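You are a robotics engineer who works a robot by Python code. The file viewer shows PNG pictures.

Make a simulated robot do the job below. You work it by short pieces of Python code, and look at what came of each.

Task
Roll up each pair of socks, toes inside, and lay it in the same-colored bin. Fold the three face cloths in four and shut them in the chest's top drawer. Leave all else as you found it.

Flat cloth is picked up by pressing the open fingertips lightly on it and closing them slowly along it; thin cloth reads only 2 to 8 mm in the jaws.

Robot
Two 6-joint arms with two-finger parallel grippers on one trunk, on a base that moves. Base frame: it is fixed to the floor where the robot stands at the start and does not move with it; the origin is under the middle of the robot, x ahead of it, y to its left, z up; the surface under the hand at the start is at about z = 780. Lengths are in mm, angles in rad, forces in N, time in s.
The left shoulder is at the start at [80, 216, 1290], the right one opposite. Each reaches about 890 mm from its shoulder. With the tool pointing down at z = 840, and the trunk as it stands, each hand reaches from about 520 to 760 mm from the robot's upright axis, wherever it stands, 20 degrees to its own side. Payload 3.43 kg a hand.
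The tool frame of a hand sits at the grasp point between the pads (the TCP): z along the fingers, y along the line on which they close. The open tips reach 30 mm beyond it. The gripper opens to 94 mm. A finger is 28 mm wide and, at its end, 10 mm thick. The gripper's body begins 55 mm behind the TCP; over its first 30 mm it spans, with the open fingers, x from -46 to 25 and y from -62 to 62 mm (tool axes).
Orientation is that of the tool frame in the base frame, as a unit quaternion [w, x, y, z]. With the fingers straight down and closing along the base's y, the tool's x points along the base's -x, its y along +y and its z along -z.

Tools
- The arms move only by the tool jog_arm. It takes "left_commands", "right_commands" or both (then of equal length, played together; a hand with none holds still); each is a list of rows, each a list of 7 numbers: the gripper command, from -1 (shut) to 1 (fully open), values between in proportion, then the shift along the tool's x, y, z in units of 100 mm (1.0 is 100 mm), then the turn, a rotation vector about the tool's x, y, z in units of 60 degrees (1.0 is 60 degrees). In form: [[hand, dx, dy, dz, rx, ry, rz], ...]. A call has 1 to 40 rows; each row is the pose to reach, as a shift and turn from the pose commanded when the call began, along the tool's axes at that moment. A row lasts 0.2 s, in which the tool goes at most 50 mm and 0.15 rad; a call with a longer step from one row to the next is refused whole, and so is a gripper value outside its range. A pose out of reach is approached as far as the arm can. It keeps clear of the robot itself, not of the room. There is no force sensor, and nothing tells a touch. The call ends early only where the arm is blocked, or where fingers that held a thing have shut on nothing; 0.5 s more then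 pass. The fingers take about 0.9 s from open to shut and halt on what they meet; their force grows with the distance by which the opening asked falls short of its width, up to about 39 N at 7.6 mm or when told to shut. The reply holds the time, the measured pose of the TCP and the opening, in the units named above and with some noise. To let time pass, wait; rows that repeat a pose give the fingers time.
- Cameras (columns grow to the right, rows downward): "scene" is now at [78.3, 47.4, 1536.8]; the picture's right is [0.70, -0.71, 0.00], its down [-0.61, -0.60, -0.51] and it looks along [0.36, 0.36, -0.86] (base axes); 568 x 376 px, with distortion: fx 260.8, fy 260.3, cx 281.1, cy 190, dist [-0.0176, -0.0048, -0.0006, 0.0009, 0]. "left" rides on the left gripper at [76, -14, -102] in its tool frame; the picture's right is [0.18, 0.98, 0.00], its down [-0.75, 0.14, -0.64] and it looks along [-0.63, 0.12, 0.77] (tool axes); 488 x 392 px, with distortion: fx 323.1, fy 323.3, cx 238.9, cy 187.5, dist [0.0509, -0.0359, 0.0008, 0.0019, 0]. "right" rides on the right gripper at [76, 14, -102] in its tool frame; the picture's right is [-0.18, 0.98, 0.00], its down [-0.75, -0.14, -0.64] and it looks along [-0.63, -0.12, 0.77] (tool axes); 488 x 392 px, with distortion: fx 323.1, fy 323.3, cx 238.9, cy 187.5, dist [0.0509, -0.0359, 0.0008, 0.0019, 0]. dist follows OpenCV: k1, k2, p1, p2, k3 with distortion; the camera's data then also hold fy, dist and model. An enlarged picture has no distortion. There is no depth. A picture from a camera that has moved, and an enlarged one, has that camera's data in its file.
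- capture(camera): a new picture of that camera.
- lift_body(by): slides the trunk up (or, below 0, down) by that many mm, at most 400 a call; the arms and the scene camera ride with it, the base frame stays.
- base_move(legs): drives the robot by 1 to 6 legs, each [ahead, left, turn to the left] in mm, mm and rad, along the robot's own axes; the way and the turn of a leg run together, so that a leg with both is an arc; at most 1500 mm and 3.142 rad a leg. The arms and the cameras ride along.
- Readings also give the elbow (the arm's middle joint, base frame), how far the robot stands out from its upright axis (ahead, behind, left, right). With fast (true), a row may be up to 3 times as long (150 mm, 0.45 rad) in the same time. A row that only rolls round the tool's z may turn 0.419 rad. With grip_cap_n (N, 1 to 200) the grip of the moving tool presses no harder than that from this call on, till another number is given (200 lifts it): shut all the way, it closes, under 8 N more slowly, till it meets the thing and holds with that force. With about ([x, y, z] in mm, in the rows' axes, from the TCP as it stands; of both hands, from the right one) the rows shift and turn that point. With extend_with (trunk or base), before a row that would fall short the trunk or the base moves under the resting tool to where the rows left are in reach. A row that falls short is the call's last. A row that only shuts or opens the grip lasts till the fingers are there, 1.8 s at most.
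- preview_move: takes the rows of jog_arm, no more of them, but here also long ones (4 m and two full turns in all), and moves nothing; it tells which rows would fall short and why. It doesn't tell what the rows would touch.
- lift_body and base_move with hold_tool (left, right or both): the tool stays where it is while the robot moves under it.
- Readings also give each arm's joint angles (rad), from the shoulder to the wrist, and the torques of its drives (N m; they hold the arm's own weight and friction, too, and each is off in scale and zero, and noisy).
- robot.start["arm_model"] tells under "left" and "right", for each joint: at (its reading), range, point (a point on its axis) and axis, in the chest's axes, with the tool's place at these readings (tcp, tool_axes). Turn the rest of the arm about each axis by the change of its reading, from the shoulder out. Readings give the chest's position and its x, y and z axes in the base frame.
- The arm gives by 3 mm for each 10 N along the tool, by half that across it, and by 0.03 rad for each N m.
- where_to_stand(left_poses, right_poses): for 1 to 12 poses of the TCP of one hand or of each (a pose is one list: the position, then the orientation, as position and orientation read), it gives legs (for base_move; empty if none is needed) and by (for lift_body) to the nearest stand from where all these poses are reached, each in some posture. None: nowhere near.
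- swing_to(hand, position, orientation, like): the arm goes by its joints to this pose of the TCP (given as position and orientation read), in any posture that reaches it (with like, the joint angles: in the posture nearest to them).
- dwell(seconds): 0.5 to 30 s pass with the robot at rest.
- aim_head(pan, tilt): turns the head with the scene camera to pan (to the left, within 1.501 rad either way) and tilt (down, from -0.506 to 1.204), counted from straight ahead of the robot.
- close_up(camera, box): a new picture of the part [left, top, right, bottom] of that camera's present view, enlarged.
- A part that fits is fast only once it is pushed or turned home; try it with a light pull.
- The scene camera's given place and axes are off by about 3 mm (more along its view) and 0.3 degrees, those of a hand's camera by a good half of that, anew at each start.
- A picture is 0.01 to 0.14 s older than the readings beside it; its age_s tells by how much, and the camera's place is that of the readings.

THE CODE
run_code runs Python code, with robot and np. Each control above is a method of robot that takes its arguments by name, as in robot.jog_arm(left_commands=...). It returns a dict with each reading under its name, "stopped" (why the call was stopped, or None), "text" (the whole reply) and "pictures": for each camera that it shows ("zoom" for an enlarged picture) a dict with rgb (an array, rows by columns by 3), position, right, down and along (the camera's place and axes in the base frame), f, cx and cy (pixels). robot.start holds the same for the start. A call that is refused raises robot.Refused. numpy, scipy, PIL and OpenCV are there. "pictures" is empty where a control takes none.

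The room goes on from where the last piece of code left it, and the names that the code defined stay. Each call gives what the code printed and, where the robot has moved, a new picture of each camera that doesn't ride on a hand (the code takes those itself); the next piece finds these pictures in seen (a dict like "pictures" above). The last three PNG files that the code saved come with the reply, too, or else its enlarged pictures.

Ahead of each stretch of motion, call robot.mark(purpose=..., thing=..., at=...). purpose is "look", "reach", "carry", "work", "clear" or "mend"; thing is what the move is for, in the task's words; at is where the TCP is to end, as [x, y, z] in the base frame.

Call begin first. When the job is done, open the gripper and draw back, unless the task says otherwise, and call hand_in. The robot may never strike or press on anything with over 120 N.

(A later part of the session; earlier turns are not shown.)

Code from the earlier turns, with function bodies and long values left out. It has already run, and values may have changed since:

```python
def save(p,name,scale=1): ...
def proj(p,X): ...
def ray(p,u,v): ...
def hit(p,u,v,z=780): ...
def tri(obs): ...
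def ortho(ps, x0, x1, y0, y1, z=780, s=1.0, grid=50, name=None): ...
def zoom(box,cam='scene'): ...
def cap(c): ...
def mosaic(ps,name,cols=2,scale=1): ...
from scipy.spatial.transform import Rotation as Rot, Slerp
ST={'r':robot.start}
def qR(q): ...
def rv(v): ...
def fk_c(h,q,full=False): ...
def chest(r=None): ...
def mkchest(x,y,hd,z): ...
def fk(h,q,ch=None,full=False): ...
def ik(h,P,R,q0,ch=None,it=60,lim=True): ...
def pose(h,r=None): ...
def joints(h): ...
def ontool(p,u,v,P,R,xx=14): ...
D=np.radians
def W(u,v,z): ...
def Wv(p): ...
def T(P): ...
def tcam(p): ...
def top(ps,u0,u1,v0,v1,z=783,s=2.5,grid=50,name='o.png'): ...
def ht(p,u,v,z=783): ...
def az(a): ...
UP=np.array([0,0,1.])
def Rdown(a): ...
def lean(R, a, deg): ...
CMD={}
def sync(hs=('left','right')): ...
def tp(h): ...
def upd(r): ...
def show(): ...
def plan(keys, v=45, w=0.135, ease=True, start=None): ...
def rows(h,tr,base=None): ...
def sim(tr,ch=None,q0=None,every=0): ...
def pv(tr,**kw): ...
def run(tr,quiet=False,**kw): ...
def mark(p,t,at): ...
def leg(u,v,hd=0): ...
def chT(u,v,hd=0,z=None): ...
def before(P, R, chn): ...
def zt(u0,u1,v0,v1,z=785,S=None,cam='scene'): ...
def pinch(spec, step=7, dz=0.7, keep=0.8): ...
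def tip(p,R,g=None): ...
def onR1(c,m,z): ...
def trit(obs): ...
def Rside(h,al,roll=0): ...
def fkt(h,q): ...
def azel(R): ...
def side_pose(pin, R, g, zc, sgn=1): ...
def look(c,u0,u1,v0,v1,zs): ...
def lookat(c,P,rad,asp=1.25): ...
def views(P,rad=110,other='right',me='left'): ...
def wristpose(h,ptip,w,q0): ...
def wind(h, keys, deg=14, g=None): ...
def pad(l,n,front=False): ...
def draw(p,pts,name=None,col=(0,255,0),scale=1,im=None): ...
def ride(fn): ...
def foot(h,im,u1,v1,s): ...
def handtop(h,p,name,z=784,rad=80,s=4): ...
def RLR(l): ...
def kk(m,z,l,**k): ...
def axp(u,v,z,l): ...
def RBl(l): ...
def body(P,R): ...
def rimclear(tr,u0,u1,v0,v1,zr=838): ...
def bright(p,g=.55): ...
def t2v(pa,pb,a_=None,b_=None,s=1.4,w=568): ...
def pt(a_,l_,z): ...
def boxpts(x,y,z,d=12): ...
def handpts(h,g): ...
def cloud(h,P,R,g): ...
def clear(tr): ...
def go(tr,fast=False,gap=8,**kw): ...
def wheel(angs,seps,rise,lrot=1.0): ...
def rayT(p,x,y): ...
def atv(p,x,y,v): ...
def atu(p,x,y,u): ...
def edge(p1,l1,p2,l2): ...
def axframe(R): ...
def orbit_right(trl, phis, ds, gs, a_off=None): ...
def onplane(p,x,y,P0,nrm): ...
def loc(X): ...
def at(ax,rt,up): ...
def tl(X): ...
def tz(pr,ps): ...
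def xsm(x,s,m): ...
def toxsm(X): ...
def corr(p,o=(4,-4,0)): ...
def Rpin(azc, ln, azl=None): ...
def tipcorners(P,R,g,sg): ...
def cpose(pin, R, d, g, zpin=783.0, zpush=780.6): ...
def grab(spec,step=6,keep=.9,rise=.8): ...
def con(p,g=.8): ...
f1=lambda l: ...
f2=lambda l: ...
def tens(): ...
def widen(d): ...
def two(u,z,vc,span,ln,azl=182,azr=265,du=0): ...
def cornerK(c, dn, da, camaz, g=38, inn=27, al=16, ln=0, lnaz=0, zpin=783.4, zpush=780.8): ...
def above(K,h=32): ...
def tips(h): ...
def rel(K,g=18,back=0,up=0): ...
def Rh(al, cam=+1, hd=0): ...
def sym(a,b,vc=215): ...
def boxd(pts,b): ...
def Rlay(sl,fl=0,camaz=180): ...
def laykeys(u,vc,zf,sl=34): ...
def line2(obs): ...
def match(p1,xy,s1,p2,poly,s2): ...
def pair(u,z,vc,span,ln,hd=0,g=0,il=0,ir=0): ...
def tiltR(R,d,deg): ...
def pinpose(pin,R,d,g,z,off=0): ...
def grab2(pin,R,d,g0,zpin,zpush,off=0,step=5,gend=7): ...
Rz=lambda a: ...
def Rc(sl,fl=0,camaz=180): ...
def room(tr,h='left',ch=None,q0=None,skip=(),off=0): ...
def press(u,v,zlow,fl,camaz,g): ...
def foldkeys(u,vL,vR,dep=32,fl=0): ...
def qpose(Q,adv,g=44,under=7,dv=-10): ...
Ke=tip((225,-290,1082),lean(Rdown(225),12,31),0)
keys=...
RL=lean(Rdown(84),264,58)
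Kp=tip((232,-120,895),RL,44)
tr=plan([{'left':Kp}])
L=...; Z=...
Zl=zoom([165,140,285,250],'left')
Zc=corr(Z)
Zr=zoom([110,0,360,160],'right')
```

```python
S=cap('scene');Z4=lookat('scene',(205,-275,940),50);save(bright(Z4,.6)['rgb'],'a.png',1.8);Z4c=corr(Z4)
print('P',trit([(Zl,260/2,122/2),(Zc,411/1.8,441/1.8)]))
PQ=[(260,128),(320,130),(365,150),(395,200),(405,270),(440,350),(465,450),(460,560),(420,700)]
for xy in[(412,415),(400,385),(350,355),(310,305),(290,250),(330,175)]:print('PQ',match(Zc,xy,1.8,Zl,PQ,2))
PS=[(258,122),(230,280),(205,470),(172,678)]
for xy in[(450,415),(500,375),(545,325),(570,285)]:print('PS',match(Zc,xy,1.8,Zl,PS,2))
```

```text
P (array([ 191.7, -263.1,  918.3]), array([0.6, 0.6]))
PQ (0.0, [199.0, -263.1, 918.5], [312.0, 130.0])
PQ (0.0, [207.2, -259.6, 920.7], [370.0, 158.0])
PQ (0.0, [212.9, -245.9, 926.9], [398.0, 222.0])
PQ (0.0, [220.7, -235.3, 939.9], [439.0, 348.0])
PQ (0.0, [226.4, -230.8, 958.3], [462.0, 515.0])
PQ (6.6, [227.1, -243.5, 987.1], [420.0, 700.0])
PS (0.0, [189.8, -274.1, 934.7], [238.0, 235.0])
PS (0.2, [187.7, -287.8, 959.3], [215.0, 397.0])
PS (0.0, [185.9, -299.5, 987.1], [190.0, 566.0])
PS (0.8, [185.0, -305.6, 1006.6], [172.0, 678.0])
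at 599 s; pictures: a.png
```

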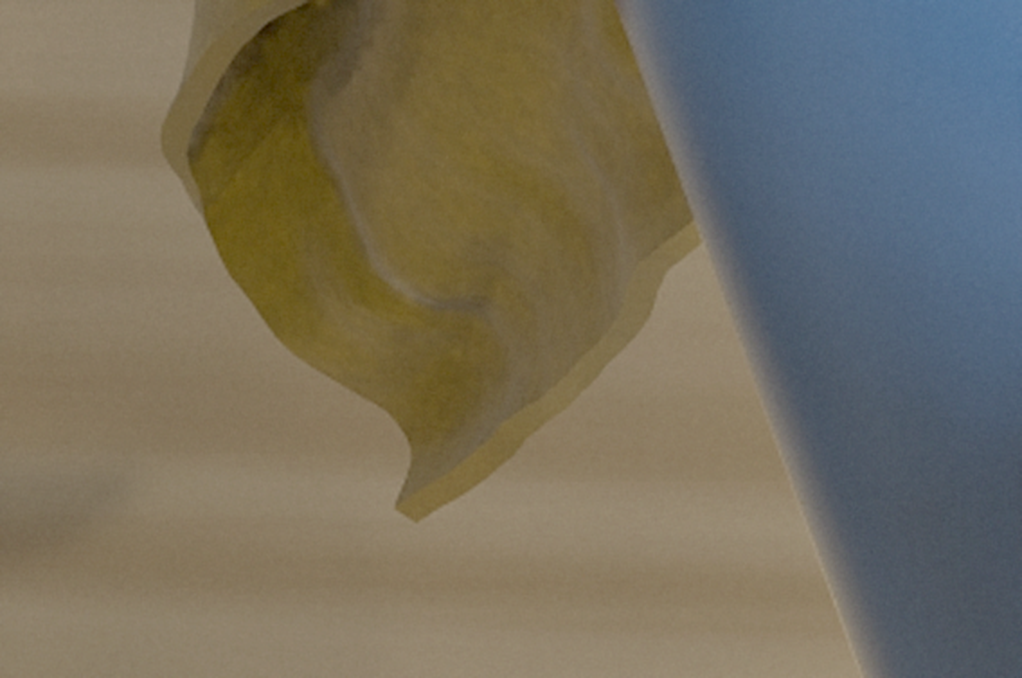

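```python
def Rf(f,up):
    # fingers along f; -x (the side away from the camera) as near to 'up' as may be
    f=np.array(f,float);f/=np.linalg.norm(f);x=-(np.array(up,float)-f*(np.array(up,float)@f));x/=np.linalg.norm(x)
    return np.stack([x,np.cross(f,x),f],1)
Kr=tip((225,-262,1082),lean(Rdown(160),12,31),0)
f=np.cos(D(14))*az(-45)-np.sin(D(14))*UP;RL=Rf(f,(-.2,-.2,.95))
Pe=np.array([240,-222,918.]);Kl=tip(Pe-f*85+UP*14,RL,44)
tr=plan([{'left':Kl,'right':Kr}])
mark('reach','yellow face cloth, free corner',tip(Pe,RL)[0])
if room(tr)>8 and go(tr):
    L=cap('left');save(L['rgb'],'b.png',2)
    Z4=lookat('scene',(235,-230,940),70);save(bright(Z4,.6)['rgb'],'a.png',1.8)
```

```text
hand {}
forearm {}
left 10 rows; worst 0.0 min [  16.  -11.    0.   53.   55. -103. -110.] max [ 19.  29.   0. 103.  73. -63. -97.] end [ 16. -11.   0. 103.  73. -63. -98.] elbow zmin 1036
right 10 rows; worst 0.0 min [ -32.   21.    0.  114.  -11. -107.  -17.] max [ -29.   23.    0.  116.   -9. -107.   47.] end [ -32.   23.    0.  114.  -11. -107.   47.] elbow zmin 1075
hand gap min 142 at row 9 lowest {'left': 880, 'right': 1073}
every row is in reach
t 601.7 stopped None chest [-329.1 -300.8 1399.8] hd 0.8
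  left [ 161.7 -141.9  960.4] err [0.6 1.2 0.6] [ 0.2  0.2 -0.3] open 44.5 q [ 16. -11.   0. 103.  73. -64. -97.] tau [-0.48, 5.08, -0.01, 8.06, 0.95, 0.34, 0.1]
  right [ 208.  -263.4 1108.7] err [-1.9  1.8  1. ] [-0.  -0.3  0.2] open 4.3 q [ -32.   23.    0.  114.  -11. -107.   47.] tau [-0.07, 12.0, 0.03, 8.43, -0.4, 0.54, 0.18]
at 602 s; pictures: scene, b.png, a.png
```

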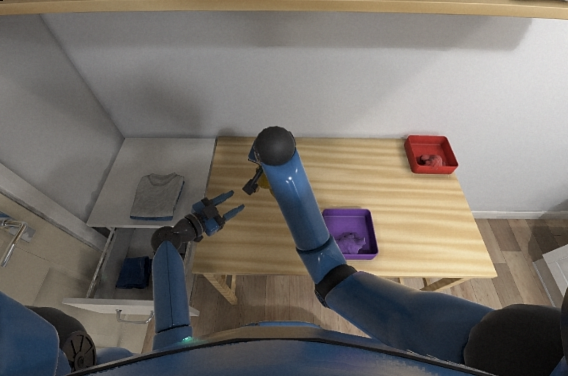

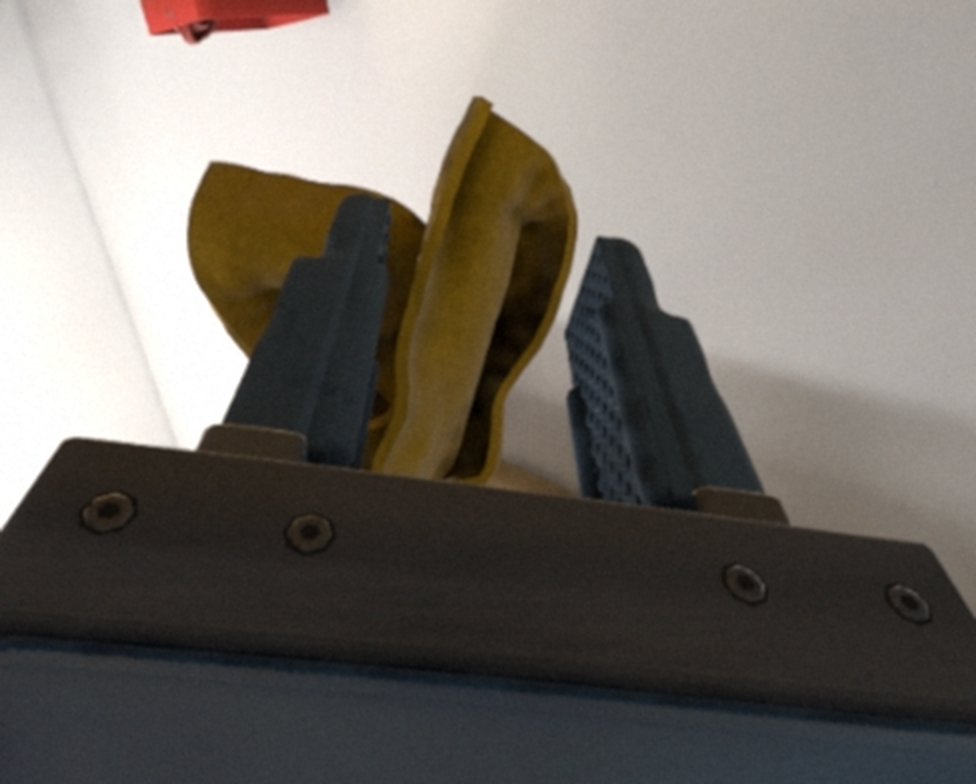

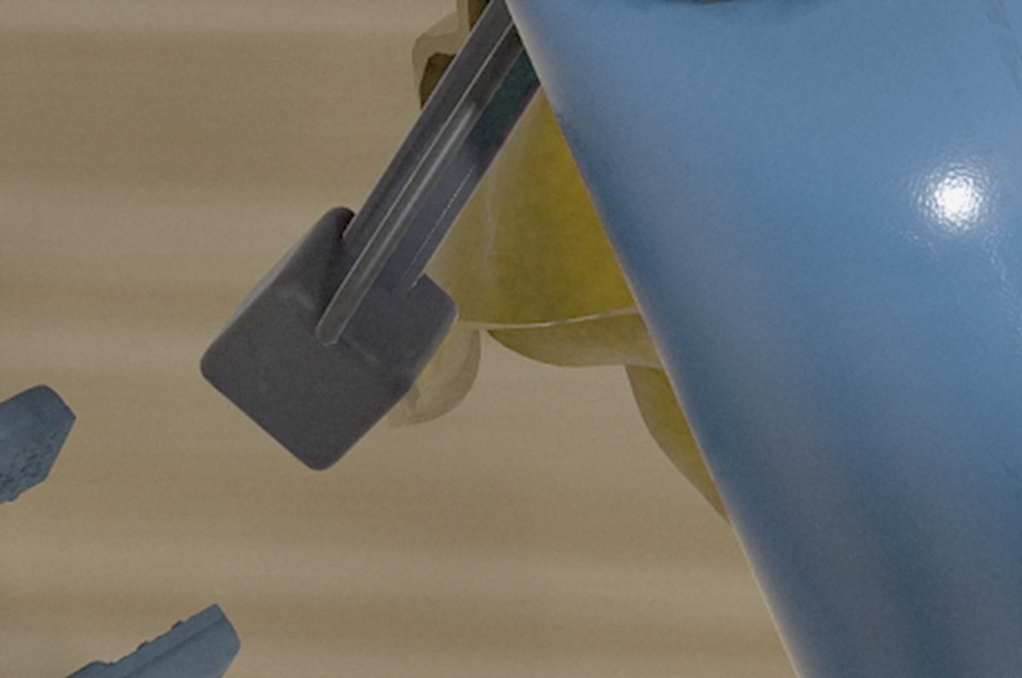

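```python
Z4c=corr(Z4)
print(trit([(L,482/2,101/2),(Z4c,391/1.8,422/1.8)]))
Zl=zoom([190,30,310,150],'left');save(bright(Zl,.6)['rgb'],'b.png',2)
Z5=lookat('scene',(235,-225,925),28);save(bright(Z5,.6)['rgb'],'c.png',1.5)
S=cap('scene');Zb=zt(-25,140,215,380,z=[563,600],S=S);save(bright(Zb,.5)['rgb'],'a.png',1.7)
```

```text
(array([ 230.4, -208. ,  920.9]), array([0., 0.]))
at 603 s; pictures: b.png, c.png, a.png
```

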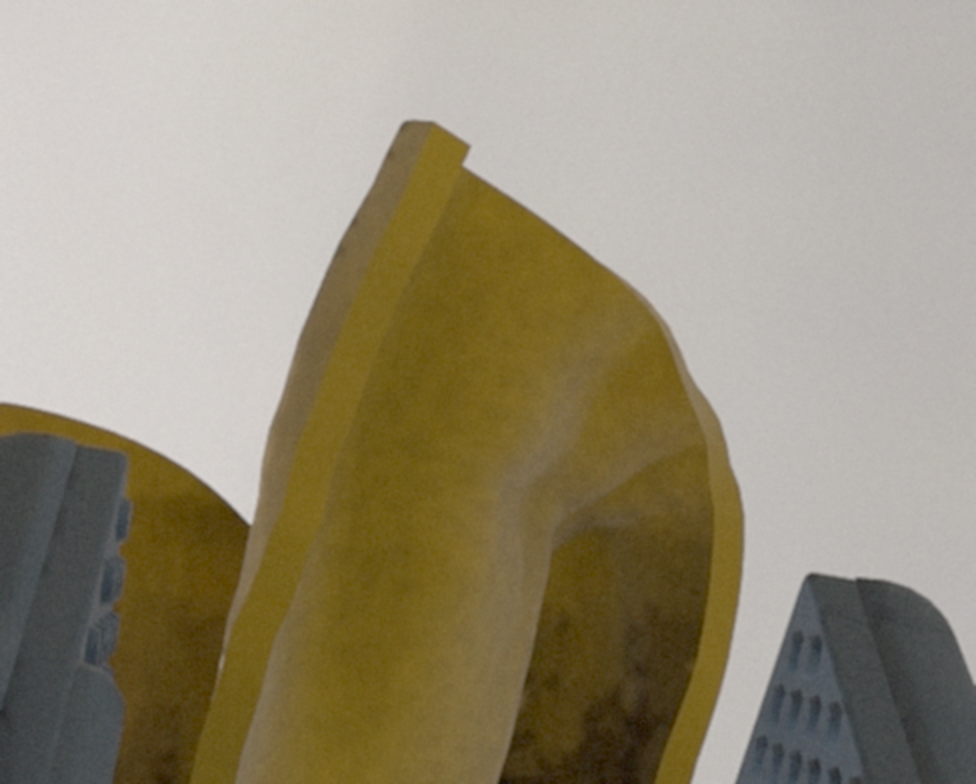

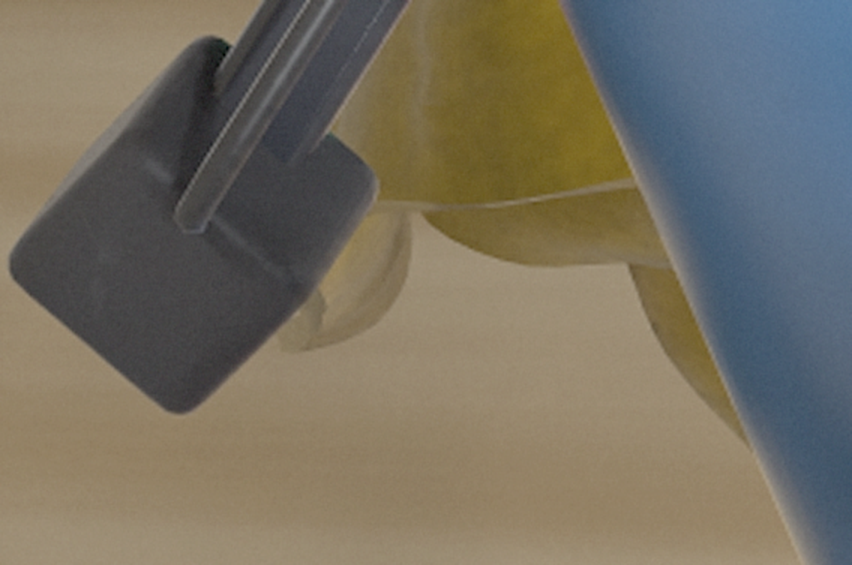

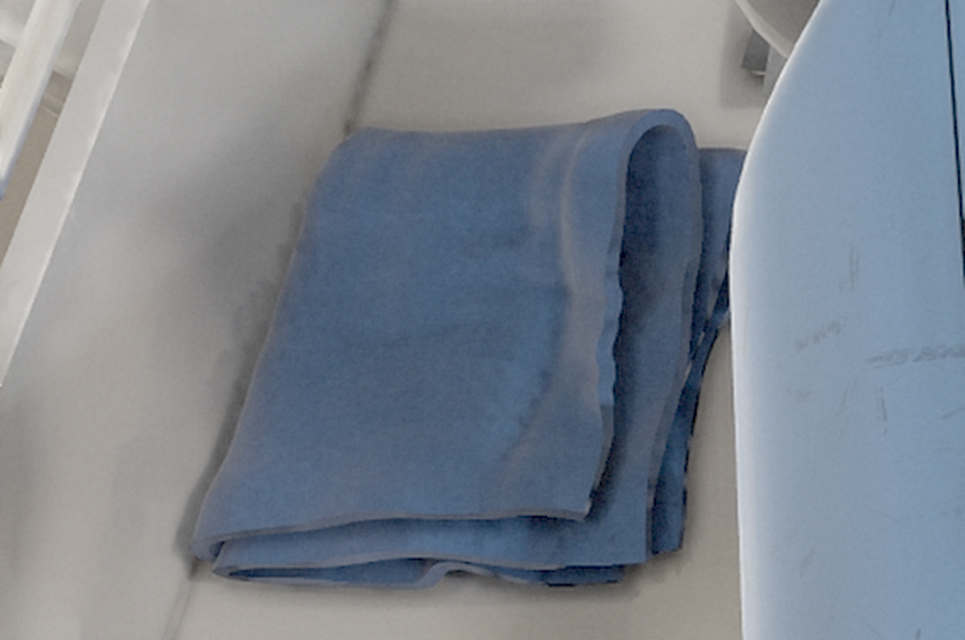

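```python
Pc=np.array([230.4,-208,921]);PSd=np.array([-.5,-.13,.85])
f=np.cos(D(6))*az(-60)-np.sin(D(6))*UP;RL=Rf(f,PSd);Tl=Pc+16*PSd+20*f-np.array([.4,1.2,.7])
tr=plan([{'left':tip(Tl-f*48,RL,36),'v':26},{'left':tip(Tl,RL,36),'v':15}])
if room(tr)>8 and go(tr):
    L=cap('left');save(bright(L,.7)['rgb'],'b.png',2)
    Z4=lookat('scene',(225,-210,930),55);save(bright(Z4,.6)['rgb'],'a.png',1.5)
```

```text
hand {}
forearm {}
left 8 rows; worst 0.0 min [   8.   -9.    0.   77.   76.  -75. -128.] max [  16.    4.    0.  100.   87.  -65. -103.] end [   8.    4.    0.   77.   87.  -68. -128.] elbow zmin 1036
hand gap min 120 at row 7 lowest {'left': 848}
every row is in reach
t 604.7 stopped None chest [-329.1 -300.9 1399.8] hd 0.8
  left [ 216.8 -202.   935.6] err [-0.2  0.7  0.7] [ 0.2 -0.1 -0.3] open 35.5 q [   8.    4.    0.   77.   87.  -69. -128.] tau [-0.2, 9.89, 0.0, 7.76, 1.0, -0.01, 0.12]
  right [ 208.1 -263.6 1108.9] err [-1.8  1.7  1.2] [-0.1 -0.3  0.3] open 4.3 q [ -32.   23.    0.  114.  -11. -107.   47.] tau [0.26, 11.77, -0.24, 8.6, -0.25, 0.49, 0.17]
at 605 s; pictures: scene, b.png, a.png
```

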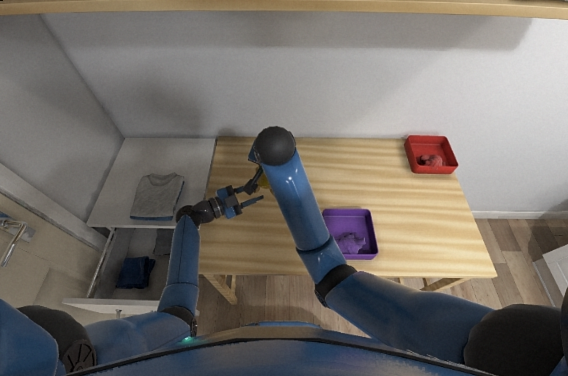

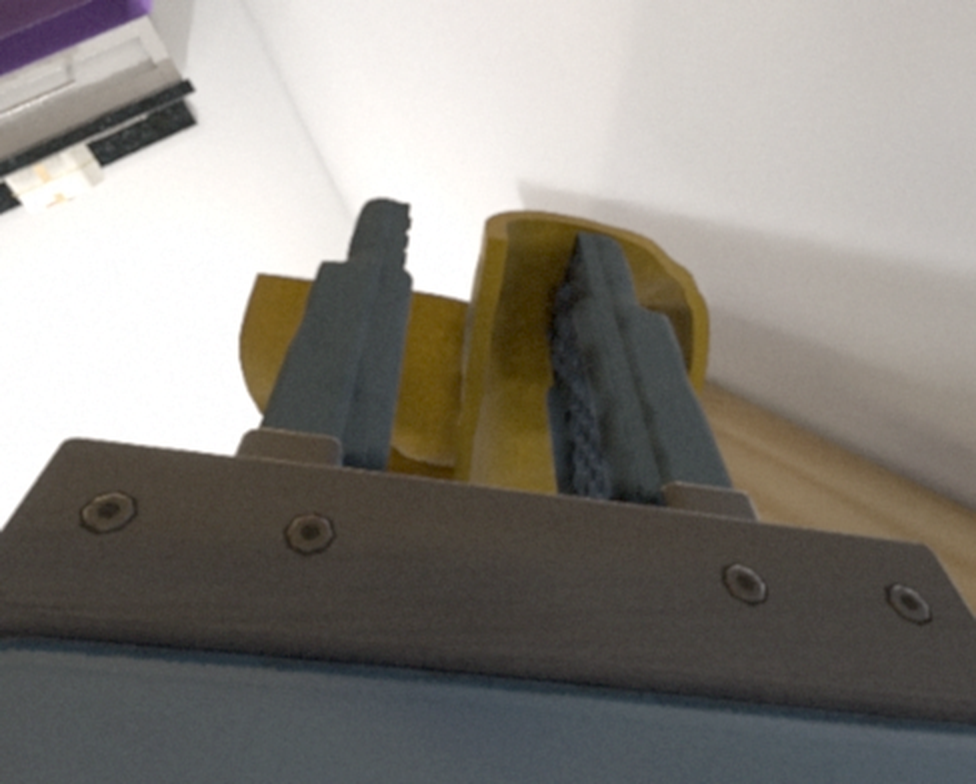

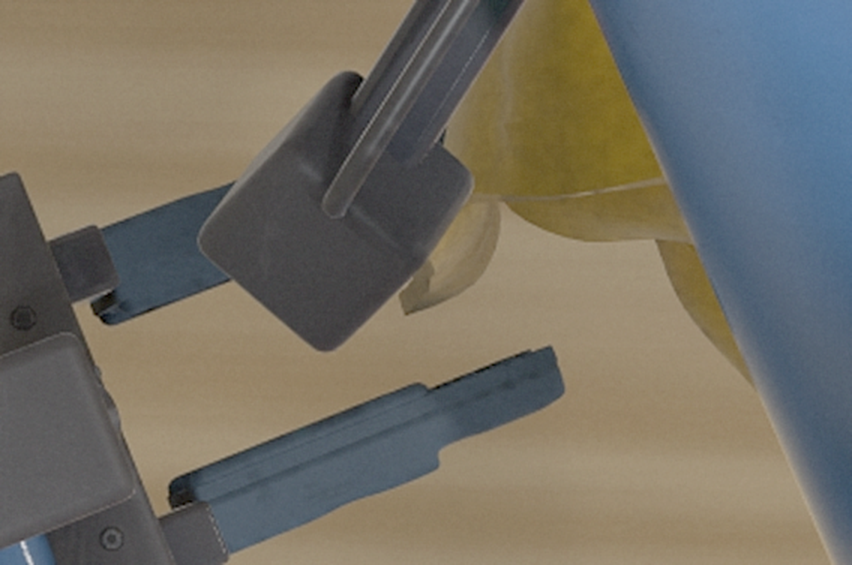

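```python
mark('work','yellow face cloth: hang it out',[180,-160,1100])
P,R=CMD['left'];run({'left':[(P,R,g) for g in(26,16,6,0,0)]})
Rp=lean(Rdown(160),-15,32);Rm=Slerp([0,1],Rot.from_matrix([RL,Rp]))(.55).as_matrix()
k1={'left':tip((212,-190,1000),Rm,0),'right':tip((240,-320,1035),lean(Rdown(215),35,33),0)}
tr=plan([k1]);print([round(np.linalg.norm(a[0]+30*a[1][:,2]-b[0]-30*b[1][:,2])) for a,b in zip(tr['left'],tr['right'])])
if 2<ST['r']['left_opening']<8 and go(tr):
    k2={'left':k1['left'],'right':(k1['right'][0],k1['right'][1],26),'n':2}
    k3={'left':tip((198,-175,1045),Slerp([0,1],Rot.from_matrix([RL,Rp]))(.8).as_matrix(),0),'right':tip((250,-380,1020),lean(Rdown(245),65,36),40)}
    k4={'left':tip((180,-160,1085),Rp,0),'right':tip((235,-365,935),lean(Rdown(278),98,50),46)}
    tr=plan([k2,k3,k4])
    if room(tr,'right')>8 and go(tr):
        Rr=cap('right');L=cap('left');mosaic([L,Rr],'b.png',2,2)
        S=cap('scene');Z=zt(100,340,-340,-40,z=[780,1060],S=S);save(bright(Z,.7)['rgb'],'a.png',1.8)
```

```text
t 606.5 stopped None chest [-329.1 -300.8 1399.8] hd 0.8
  left [ 216.6 -201.7  935.3] err [-0.4  0.9  0.4] [ 0.2 -0.1 -0.3] open 2.7 q [   8.    4.    0.   77.   87.  -69. -128.] tau [-0.05, 9.76, 0.04, 7.54, 1.11, -0.11, 0.06]
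  right [ 208.1 -263.4 1108.9] err [-1.8  1.8  1.2] [-0.1 -0.3  0.3] open 4.3 q [ -32.   23.    0.  114.  -11. -107.   47.] tau [0.22, 11.89, -0.05, 8.62, -0.27, 0.46, 0.15]
[148, 136, 128, 123, 123, 126, 133, 138]
left 8 rows; worst 0.0 min [   1.   -7.    0.   81.   33.  -66. -123.] max [  8.   3.   0. 120.  84. -59. -49.] end [  1.  -6.   0. 120.  33. -66. -49.] elbow zmin 1036
right 8 rows; worst 0.0 min [ -31.   15.    0.  114.  -10. -106.  -13.] max [-17.  22.   0. 116.   9. -97.  43.] end [-17.  15.   0. 114.   9. -97. -13.] elbow zmin 1060
hand gap min 94 at row 6 lowest {'left': 856, 'right': 1027}
every row is in reach
t 608.7 stopped None chest [-329.1 -301.  1399.7] hd 0.8
  left [ 191.5 -175.2 1016.7] err [0.2 0.3 0.6] [ 0.3  0.  -0.4] open 2.7 q [  1.  -6.   0. 120.  34. -66. -50.] tau [-0.07, 7.4, 0.08, 7.77, 0.62, 0.96, 0.12]
  right [ 225.9 -328.3 1061.1] err [-0.7  1.   0.9] [-0.2 -0.3  0.2] open 4.3 q [-17.  15.   0. 114.   9. -97. -14.] tau [-0.75, 10.16, 0.03, 9.21, 0.03, 0.54, -0.03]
hand {}
forearm {}
left 12 rows; worst 0.0 min [  -9.   -6.    0.  120.    4. -112.  -49.] max [  1.  10.   0. 134.  34. -66.  -9.] end [  -9.   10.    0.  134.    4. -112.   -9.] elbow zmin 1036
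right 12 rows; worst 0.0 min [ -17.   15.    0.   71.    9. -103.  -92.] max [  4.  25.   0. 114.  50. -97. -13.] end [   4.   25.    0.   71.   50. -103.  -92.] elbow zmin 1060
hand gap min 95 at row 1 lowest {'left': 982, 'right': 924}
every row is in reach
t 612.1 stopped None chest [-329.2 -301.  1399.8] hd 0.8
  left [ 164.6 -155.5 1111.3] err [-0.1  0.4  0.9] [ 0.1  0.1 -0.3] open 2.7 q [  -9.   10.    0.  134.    4. -112.  -10.] tau [0.09, 9.99, 0.01, 5.69, 0.02, 0.8, 0.12]
  right [ 237.7 -387.   956.3] err [-0.5  0.8  2. ] [-0.1 -0.3  0.2] open 45.2 q [   4.   25.    0.   72.   50. -103.  -92.] tau [-0.7, 12.53, -0.1, 9.06, 1.19, 0.0, 0.0]
at 613 s; pictures: scene, b.png, a.png
```

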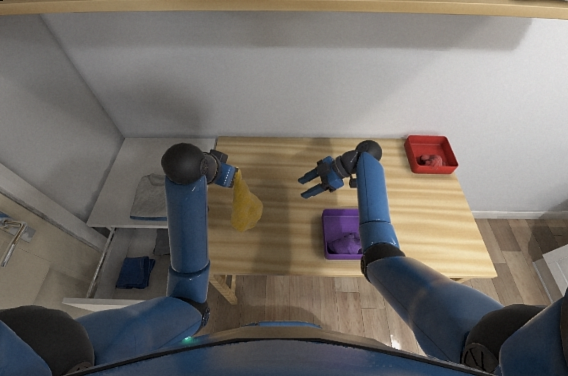

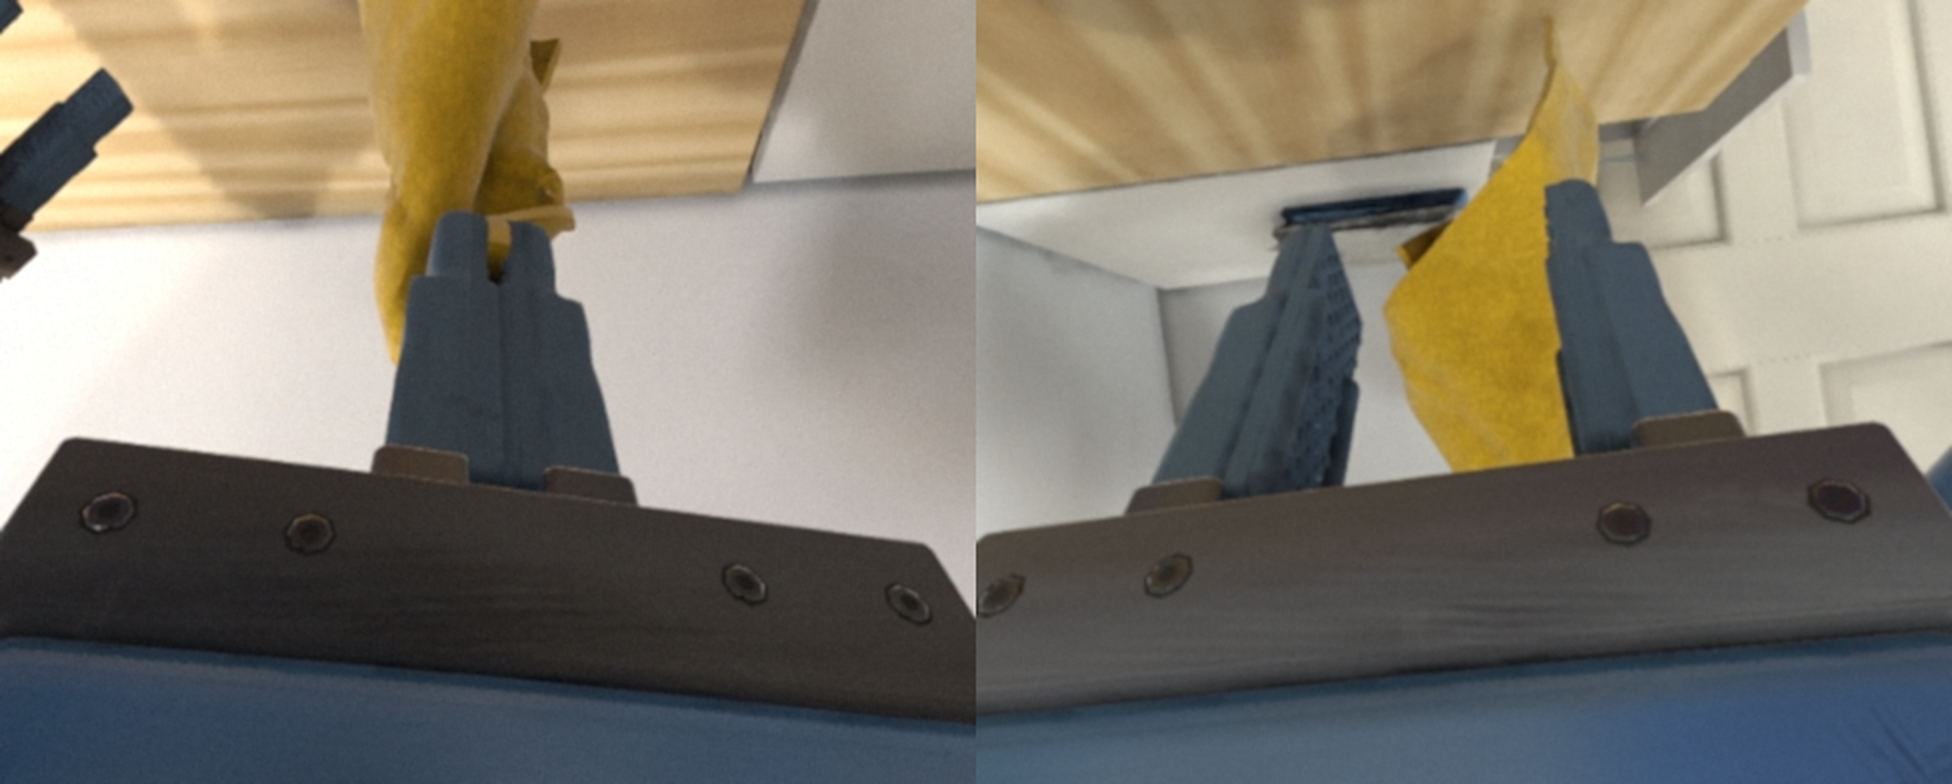

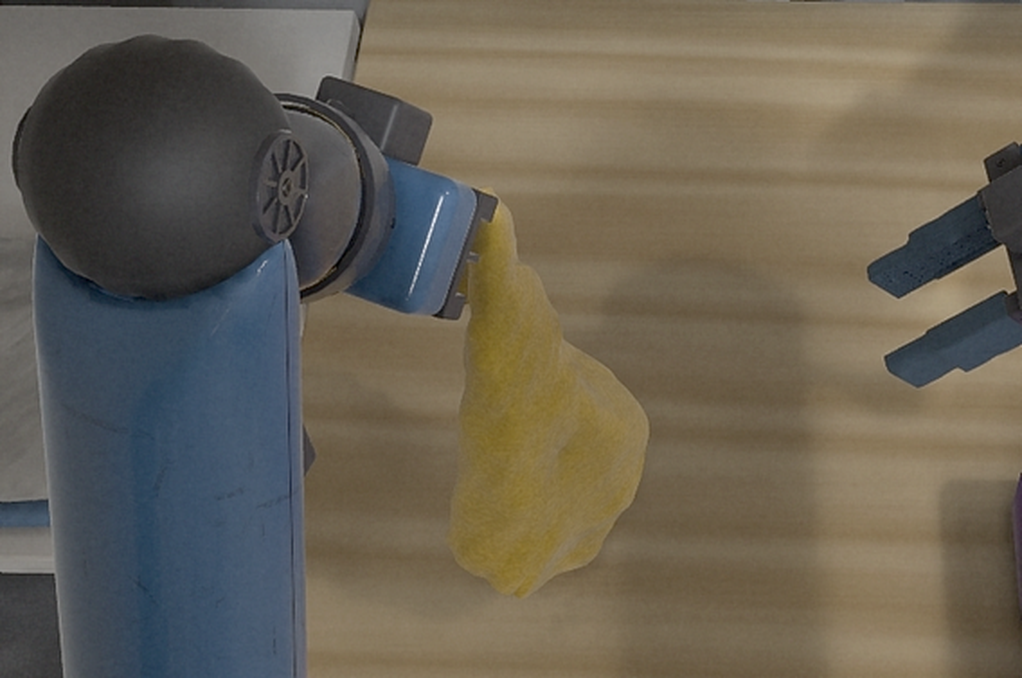

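```python
k={'left':tip((175,-165,1095),lean(Rdown(70),-8,33),0)}
tr=plan([k],w=.12)
mark('work','yellow face cloth: turn a corner to the right hand',k['left'][0])
if go(tr):
    Rr=cap('right');L=cap('left');mosaic([L,Rr],'b.png',2,2)
    S=cap('scene');Z=zt(100,340,-340,-40,z=[780,1060],S=S);save(bright(Z,.7)['rgb'],'a.png',1.8)
```

```text
left 15 rows; worst 0.0 min [ -13.   10.    0.  134.   -2. -114. -100.] max [  -9.   10.    0.  136.    4. -112.  -13.] end [ -13.   10.    0.  136.   -2. -113. -100.] elbow zmin 1049
hand gap min 229 at row 14 lowest {'left': 1077}
every row is in reach
t 617.0 stopped None chest [-329.2 -301.  1399.8] hd 0.8
  left [ 159.4 -162.4 1120.7] err [0.6 0.3 0.5] [ 0.3  0.  -0.4] open 2.7 q [ -13.   10.    0.  136.   -2. -113. -100.] tau [0.02, 9.56, 0.0, 5.89, -0.05, 0.81, 0.03]
  right [ 237.7 -386.7  955.6] err [-0.5  1.1  1.3] [ 0.  -0.3  0.1] open 45.2 q [   4.   25.    0.   72.   50. -103.  -92.] tau [-0.08, 12.99, 0.02, 9.41, 1.1, -0.04, 0.04]
at 618 s; pictures: scene, b.png, a.png
```

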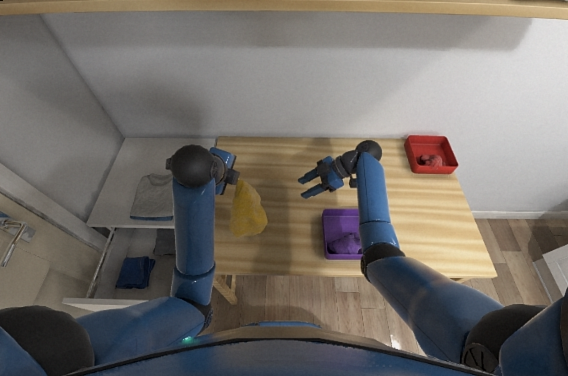

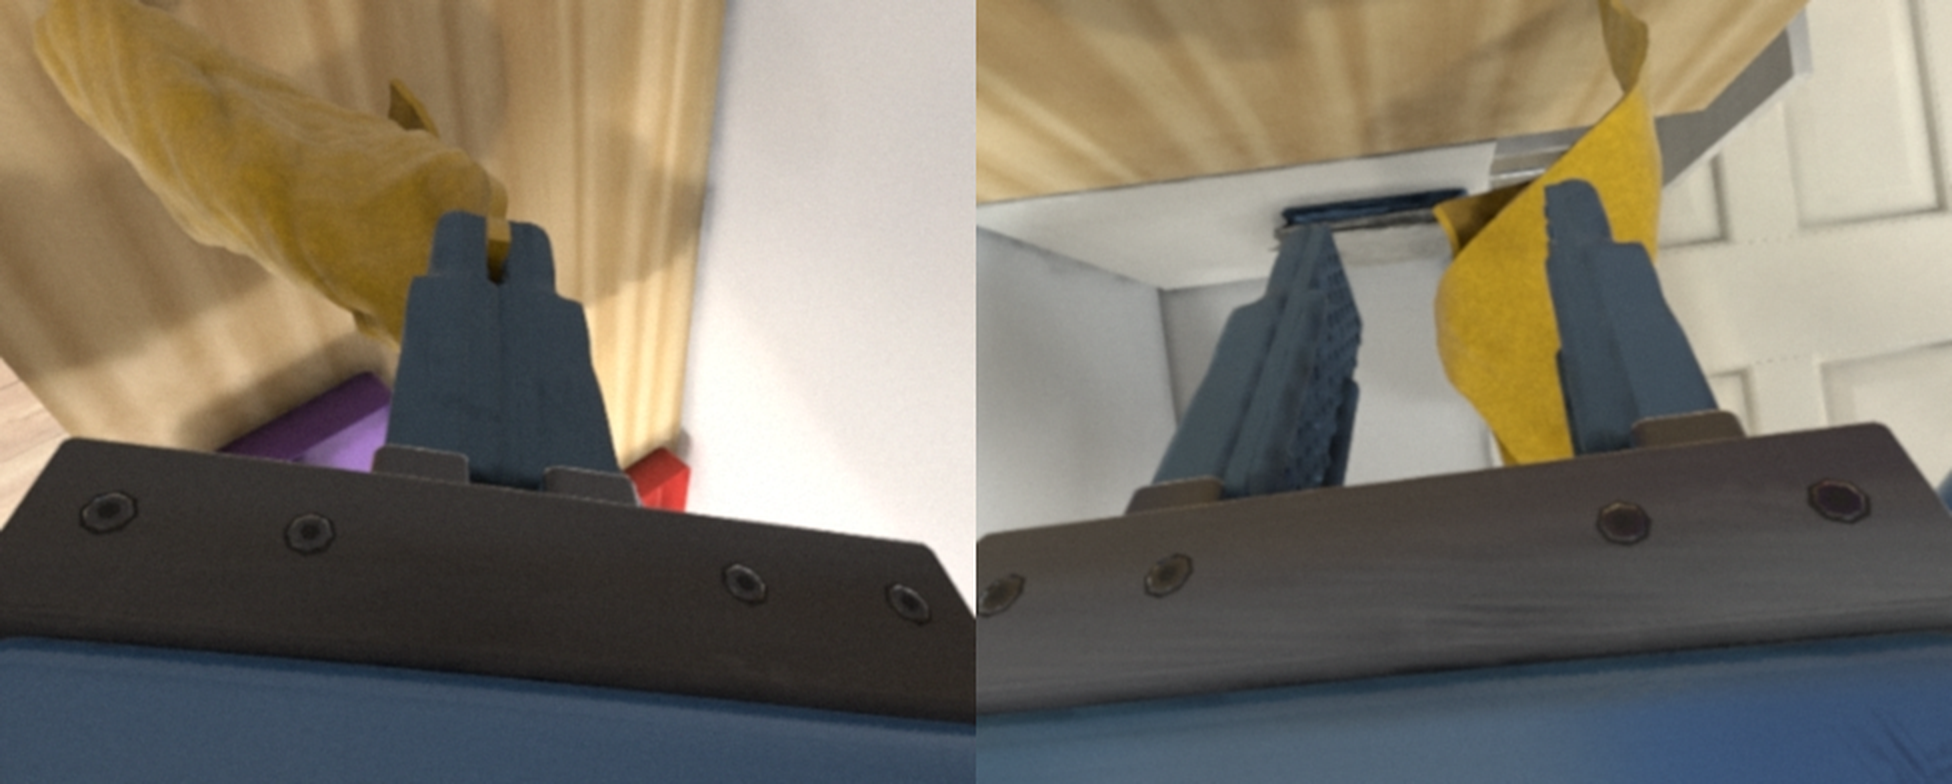

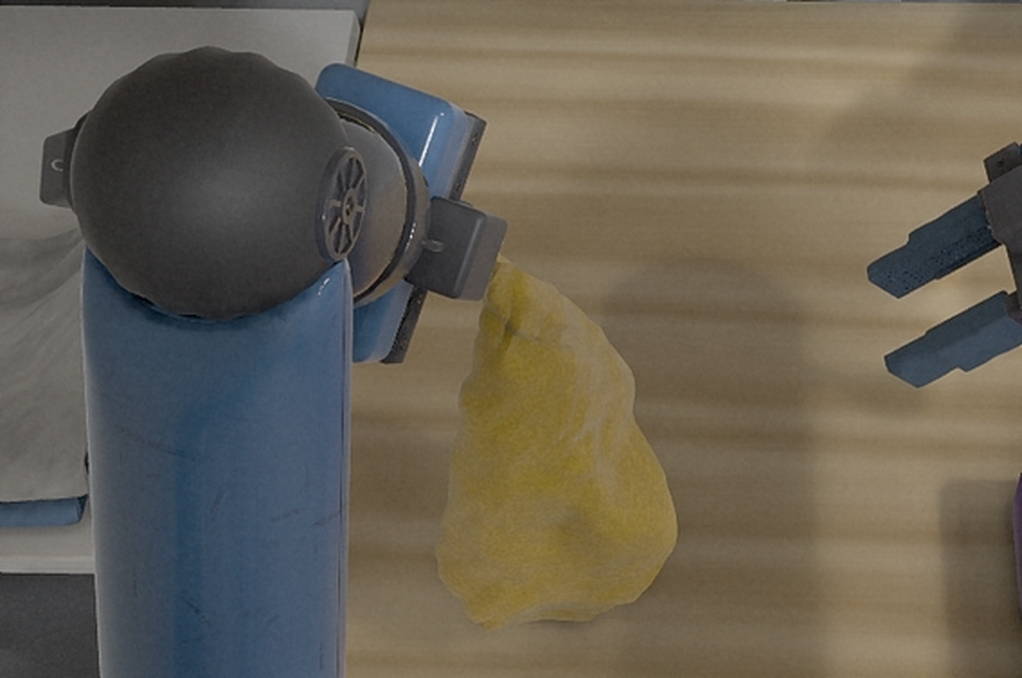

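```python
L=cap('left');Rr=cap('right')
Zl=zoom([100,0,280,145],'left');Zr=zoom([190,60,370,240],'right');mosaic([bright(Zl,.7),bright(Zr,.7)],'b.png',2,2)
print(trit([(L,395/2,82/2),(Rr,459/2,208/2)]))
print([atv(Rr,461/2,320/2,v).round() for v in(-260,-230,-200,-170)])
Zc=corr(Z);print([ht(Zc,677/1.8,540/1.8,z).round() for z in(820,850,880)],[ht(Zc,635/1.8,400/1.8,z).round() for z in(900,930,960)],[ht(Zc,437/1.8,550/1.8,z).round() for z in(820,850,880)])
```

```text
(array([ 243.3, -197.7,  883.6]), array([12.6, 12.6]))
[array([ 239., -260.,  939.]), array([ 238., -230.,  936.]), array([ 238., -200.,  934.]), array([ 238., -170.,  931.])]
[array([ 167., -250.,  820.]), array([ 153., -251.,  850.]), array([ 139., -253.,  880.])] [array([ 211., -229.,  900.]), array([ 193., -232.,  930.]), array([ 176., -235.,  960.])] [array([ 159., -116.,  820.]), array([ 145., -123.,  850.]), array([ 131., -130.,  880.])]
at 618 s; pictures: b.png
```

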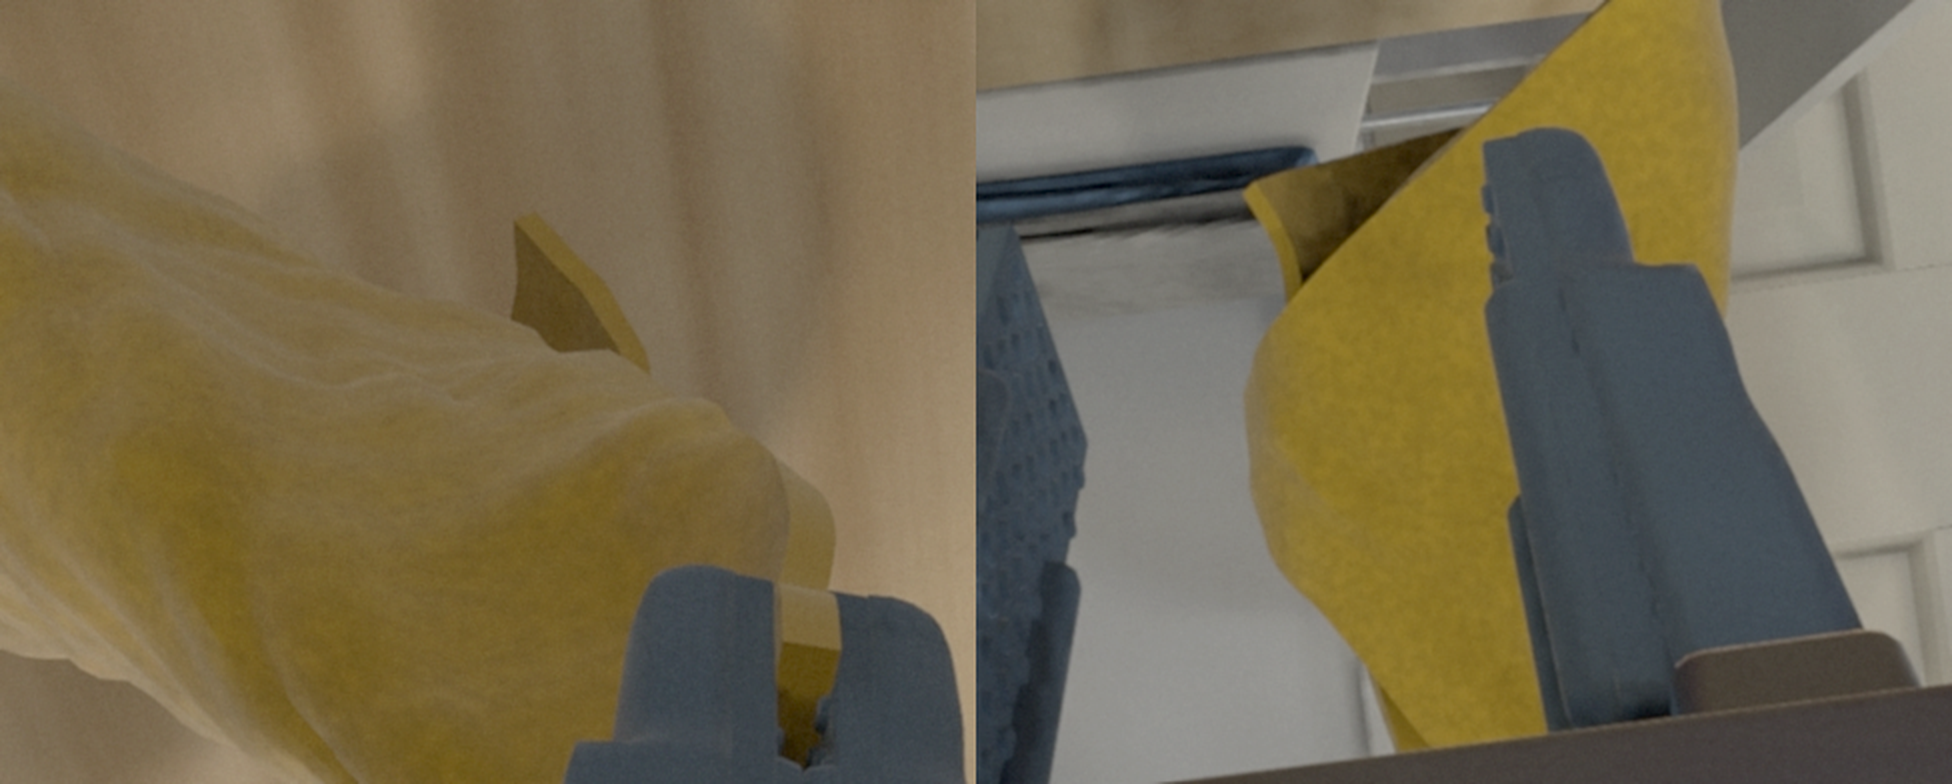

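```python
k={'left':tip((205,-165,1128),lean(Rdown(18),-14,37),0)}
tr=plan([k],w=.12)
mark('work','yellow face cloth: turn a corner to the right hand',k['left'][0])
if go(tr):
    Rr=cap('right');L=cap('left');mosaic([L,Rr],'b.png',2,2)
    S=cap('scene');Z=zt(120,360,-340,-40,z=[780,1080],S=S);save(bright(Z,.7)['rgb'],'a.png',1.8)
```

```text
left 9 rows; worst 0.0 min [ -13.   10.    0.  134.   -2. -113. -151.] max [  -9.   15.    0.  136.    4. -112. -103.] end [  -9.   15.    0.  134.    4. -113. -151.] elbow zmin 1050
hand gap min 229 at row 0 lowest {'left': 1089}
every row is in reach
t 620.0 stopped None chest [-329.  -300.9 1399.8] hd 0.8
  left [ 187.7 -160.4 1152.7] err [0.3 0.3 0.7] [0.  0.2 0. ] open 2.7 q [  -9.   16.    0.  134.    4. -113. -151.] tau [0.1, 11.45, -0.03, 5.54, 0.09, 0.8, 0.01]
  right [ 237.8 -386.6  955.6] err [-0.4  1.2  1.3] [ 0.  -0.3  0.1] open 45.2 q [   4.   25.    0.   72.   50. -103.  -92.] tau [-0.11, 12.65, -0.06, 9.36, 1.12, -0.06, 0.02]
at 621 s; pictures: scene, b.png, a.png
```

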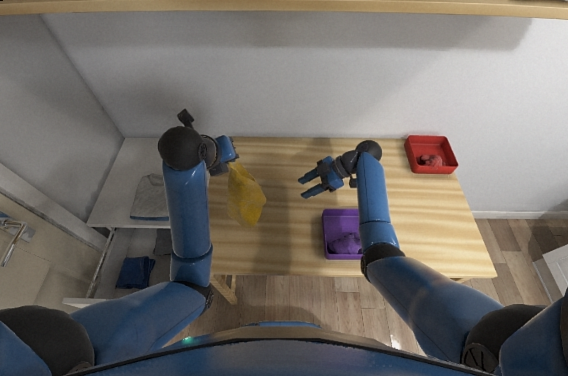

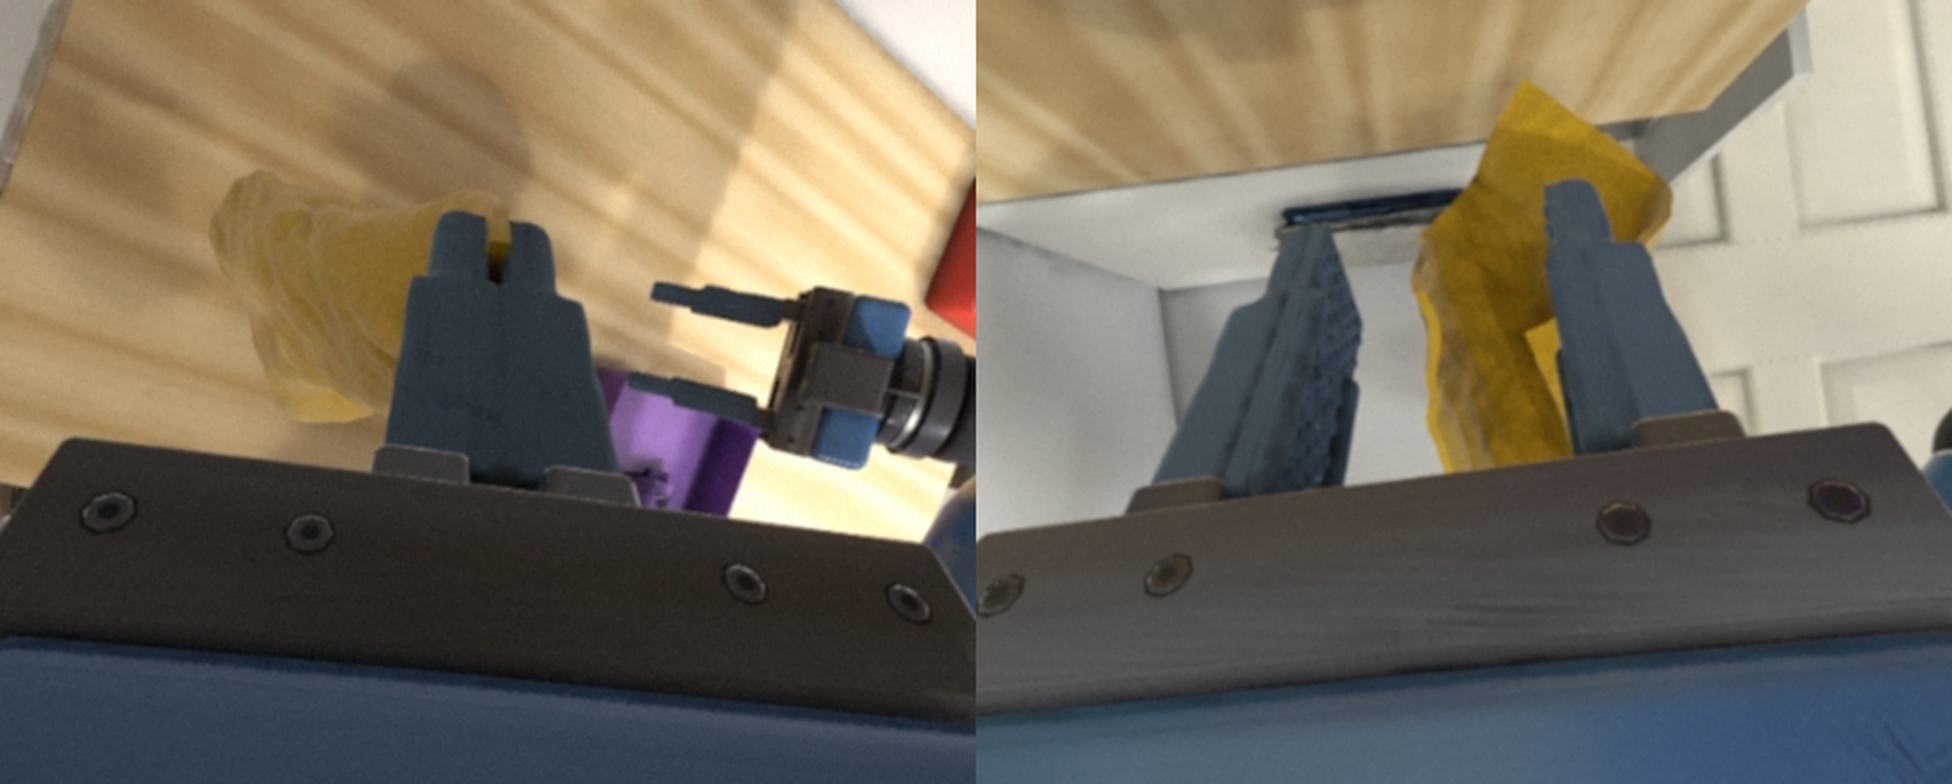

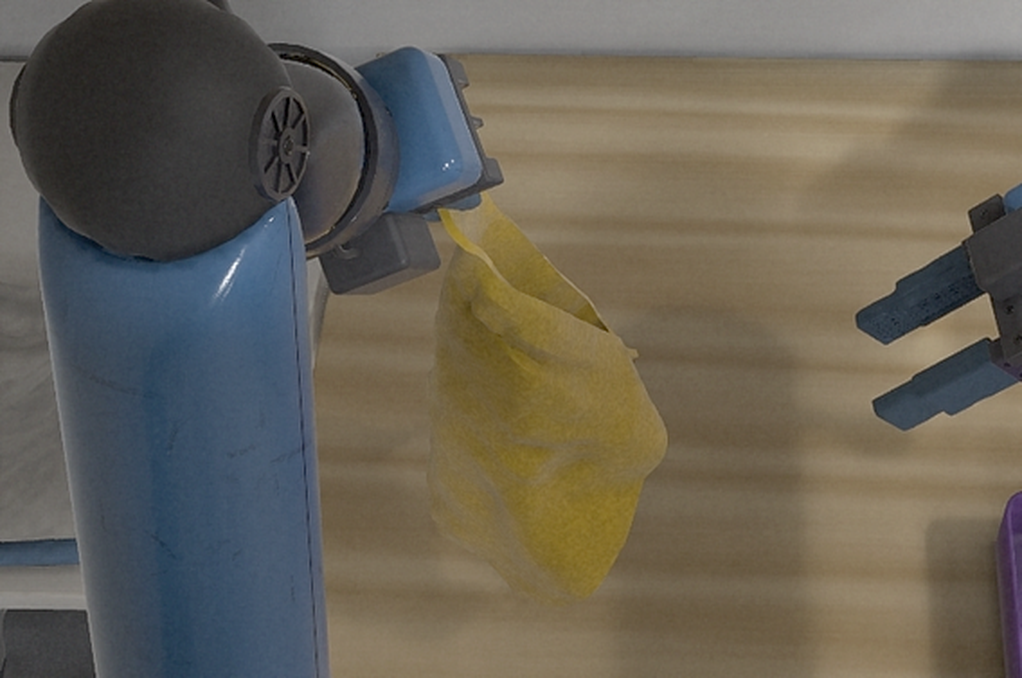

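```python
import time;time.sleep(2.5)
Rr=cap('right');Zr=zoom([185,25,385,240],'right');Z4=lookat('scene',(200,-215,930),75);Z4c=corr(Z4)
save(bright(Zr,.7)['rgb'],'b.png',2);save(con(bright(Z4,.6),1.3)['rgb'],'a.png',1.8)
```

```text
at 624 s; pictures: b.png, a.png
```

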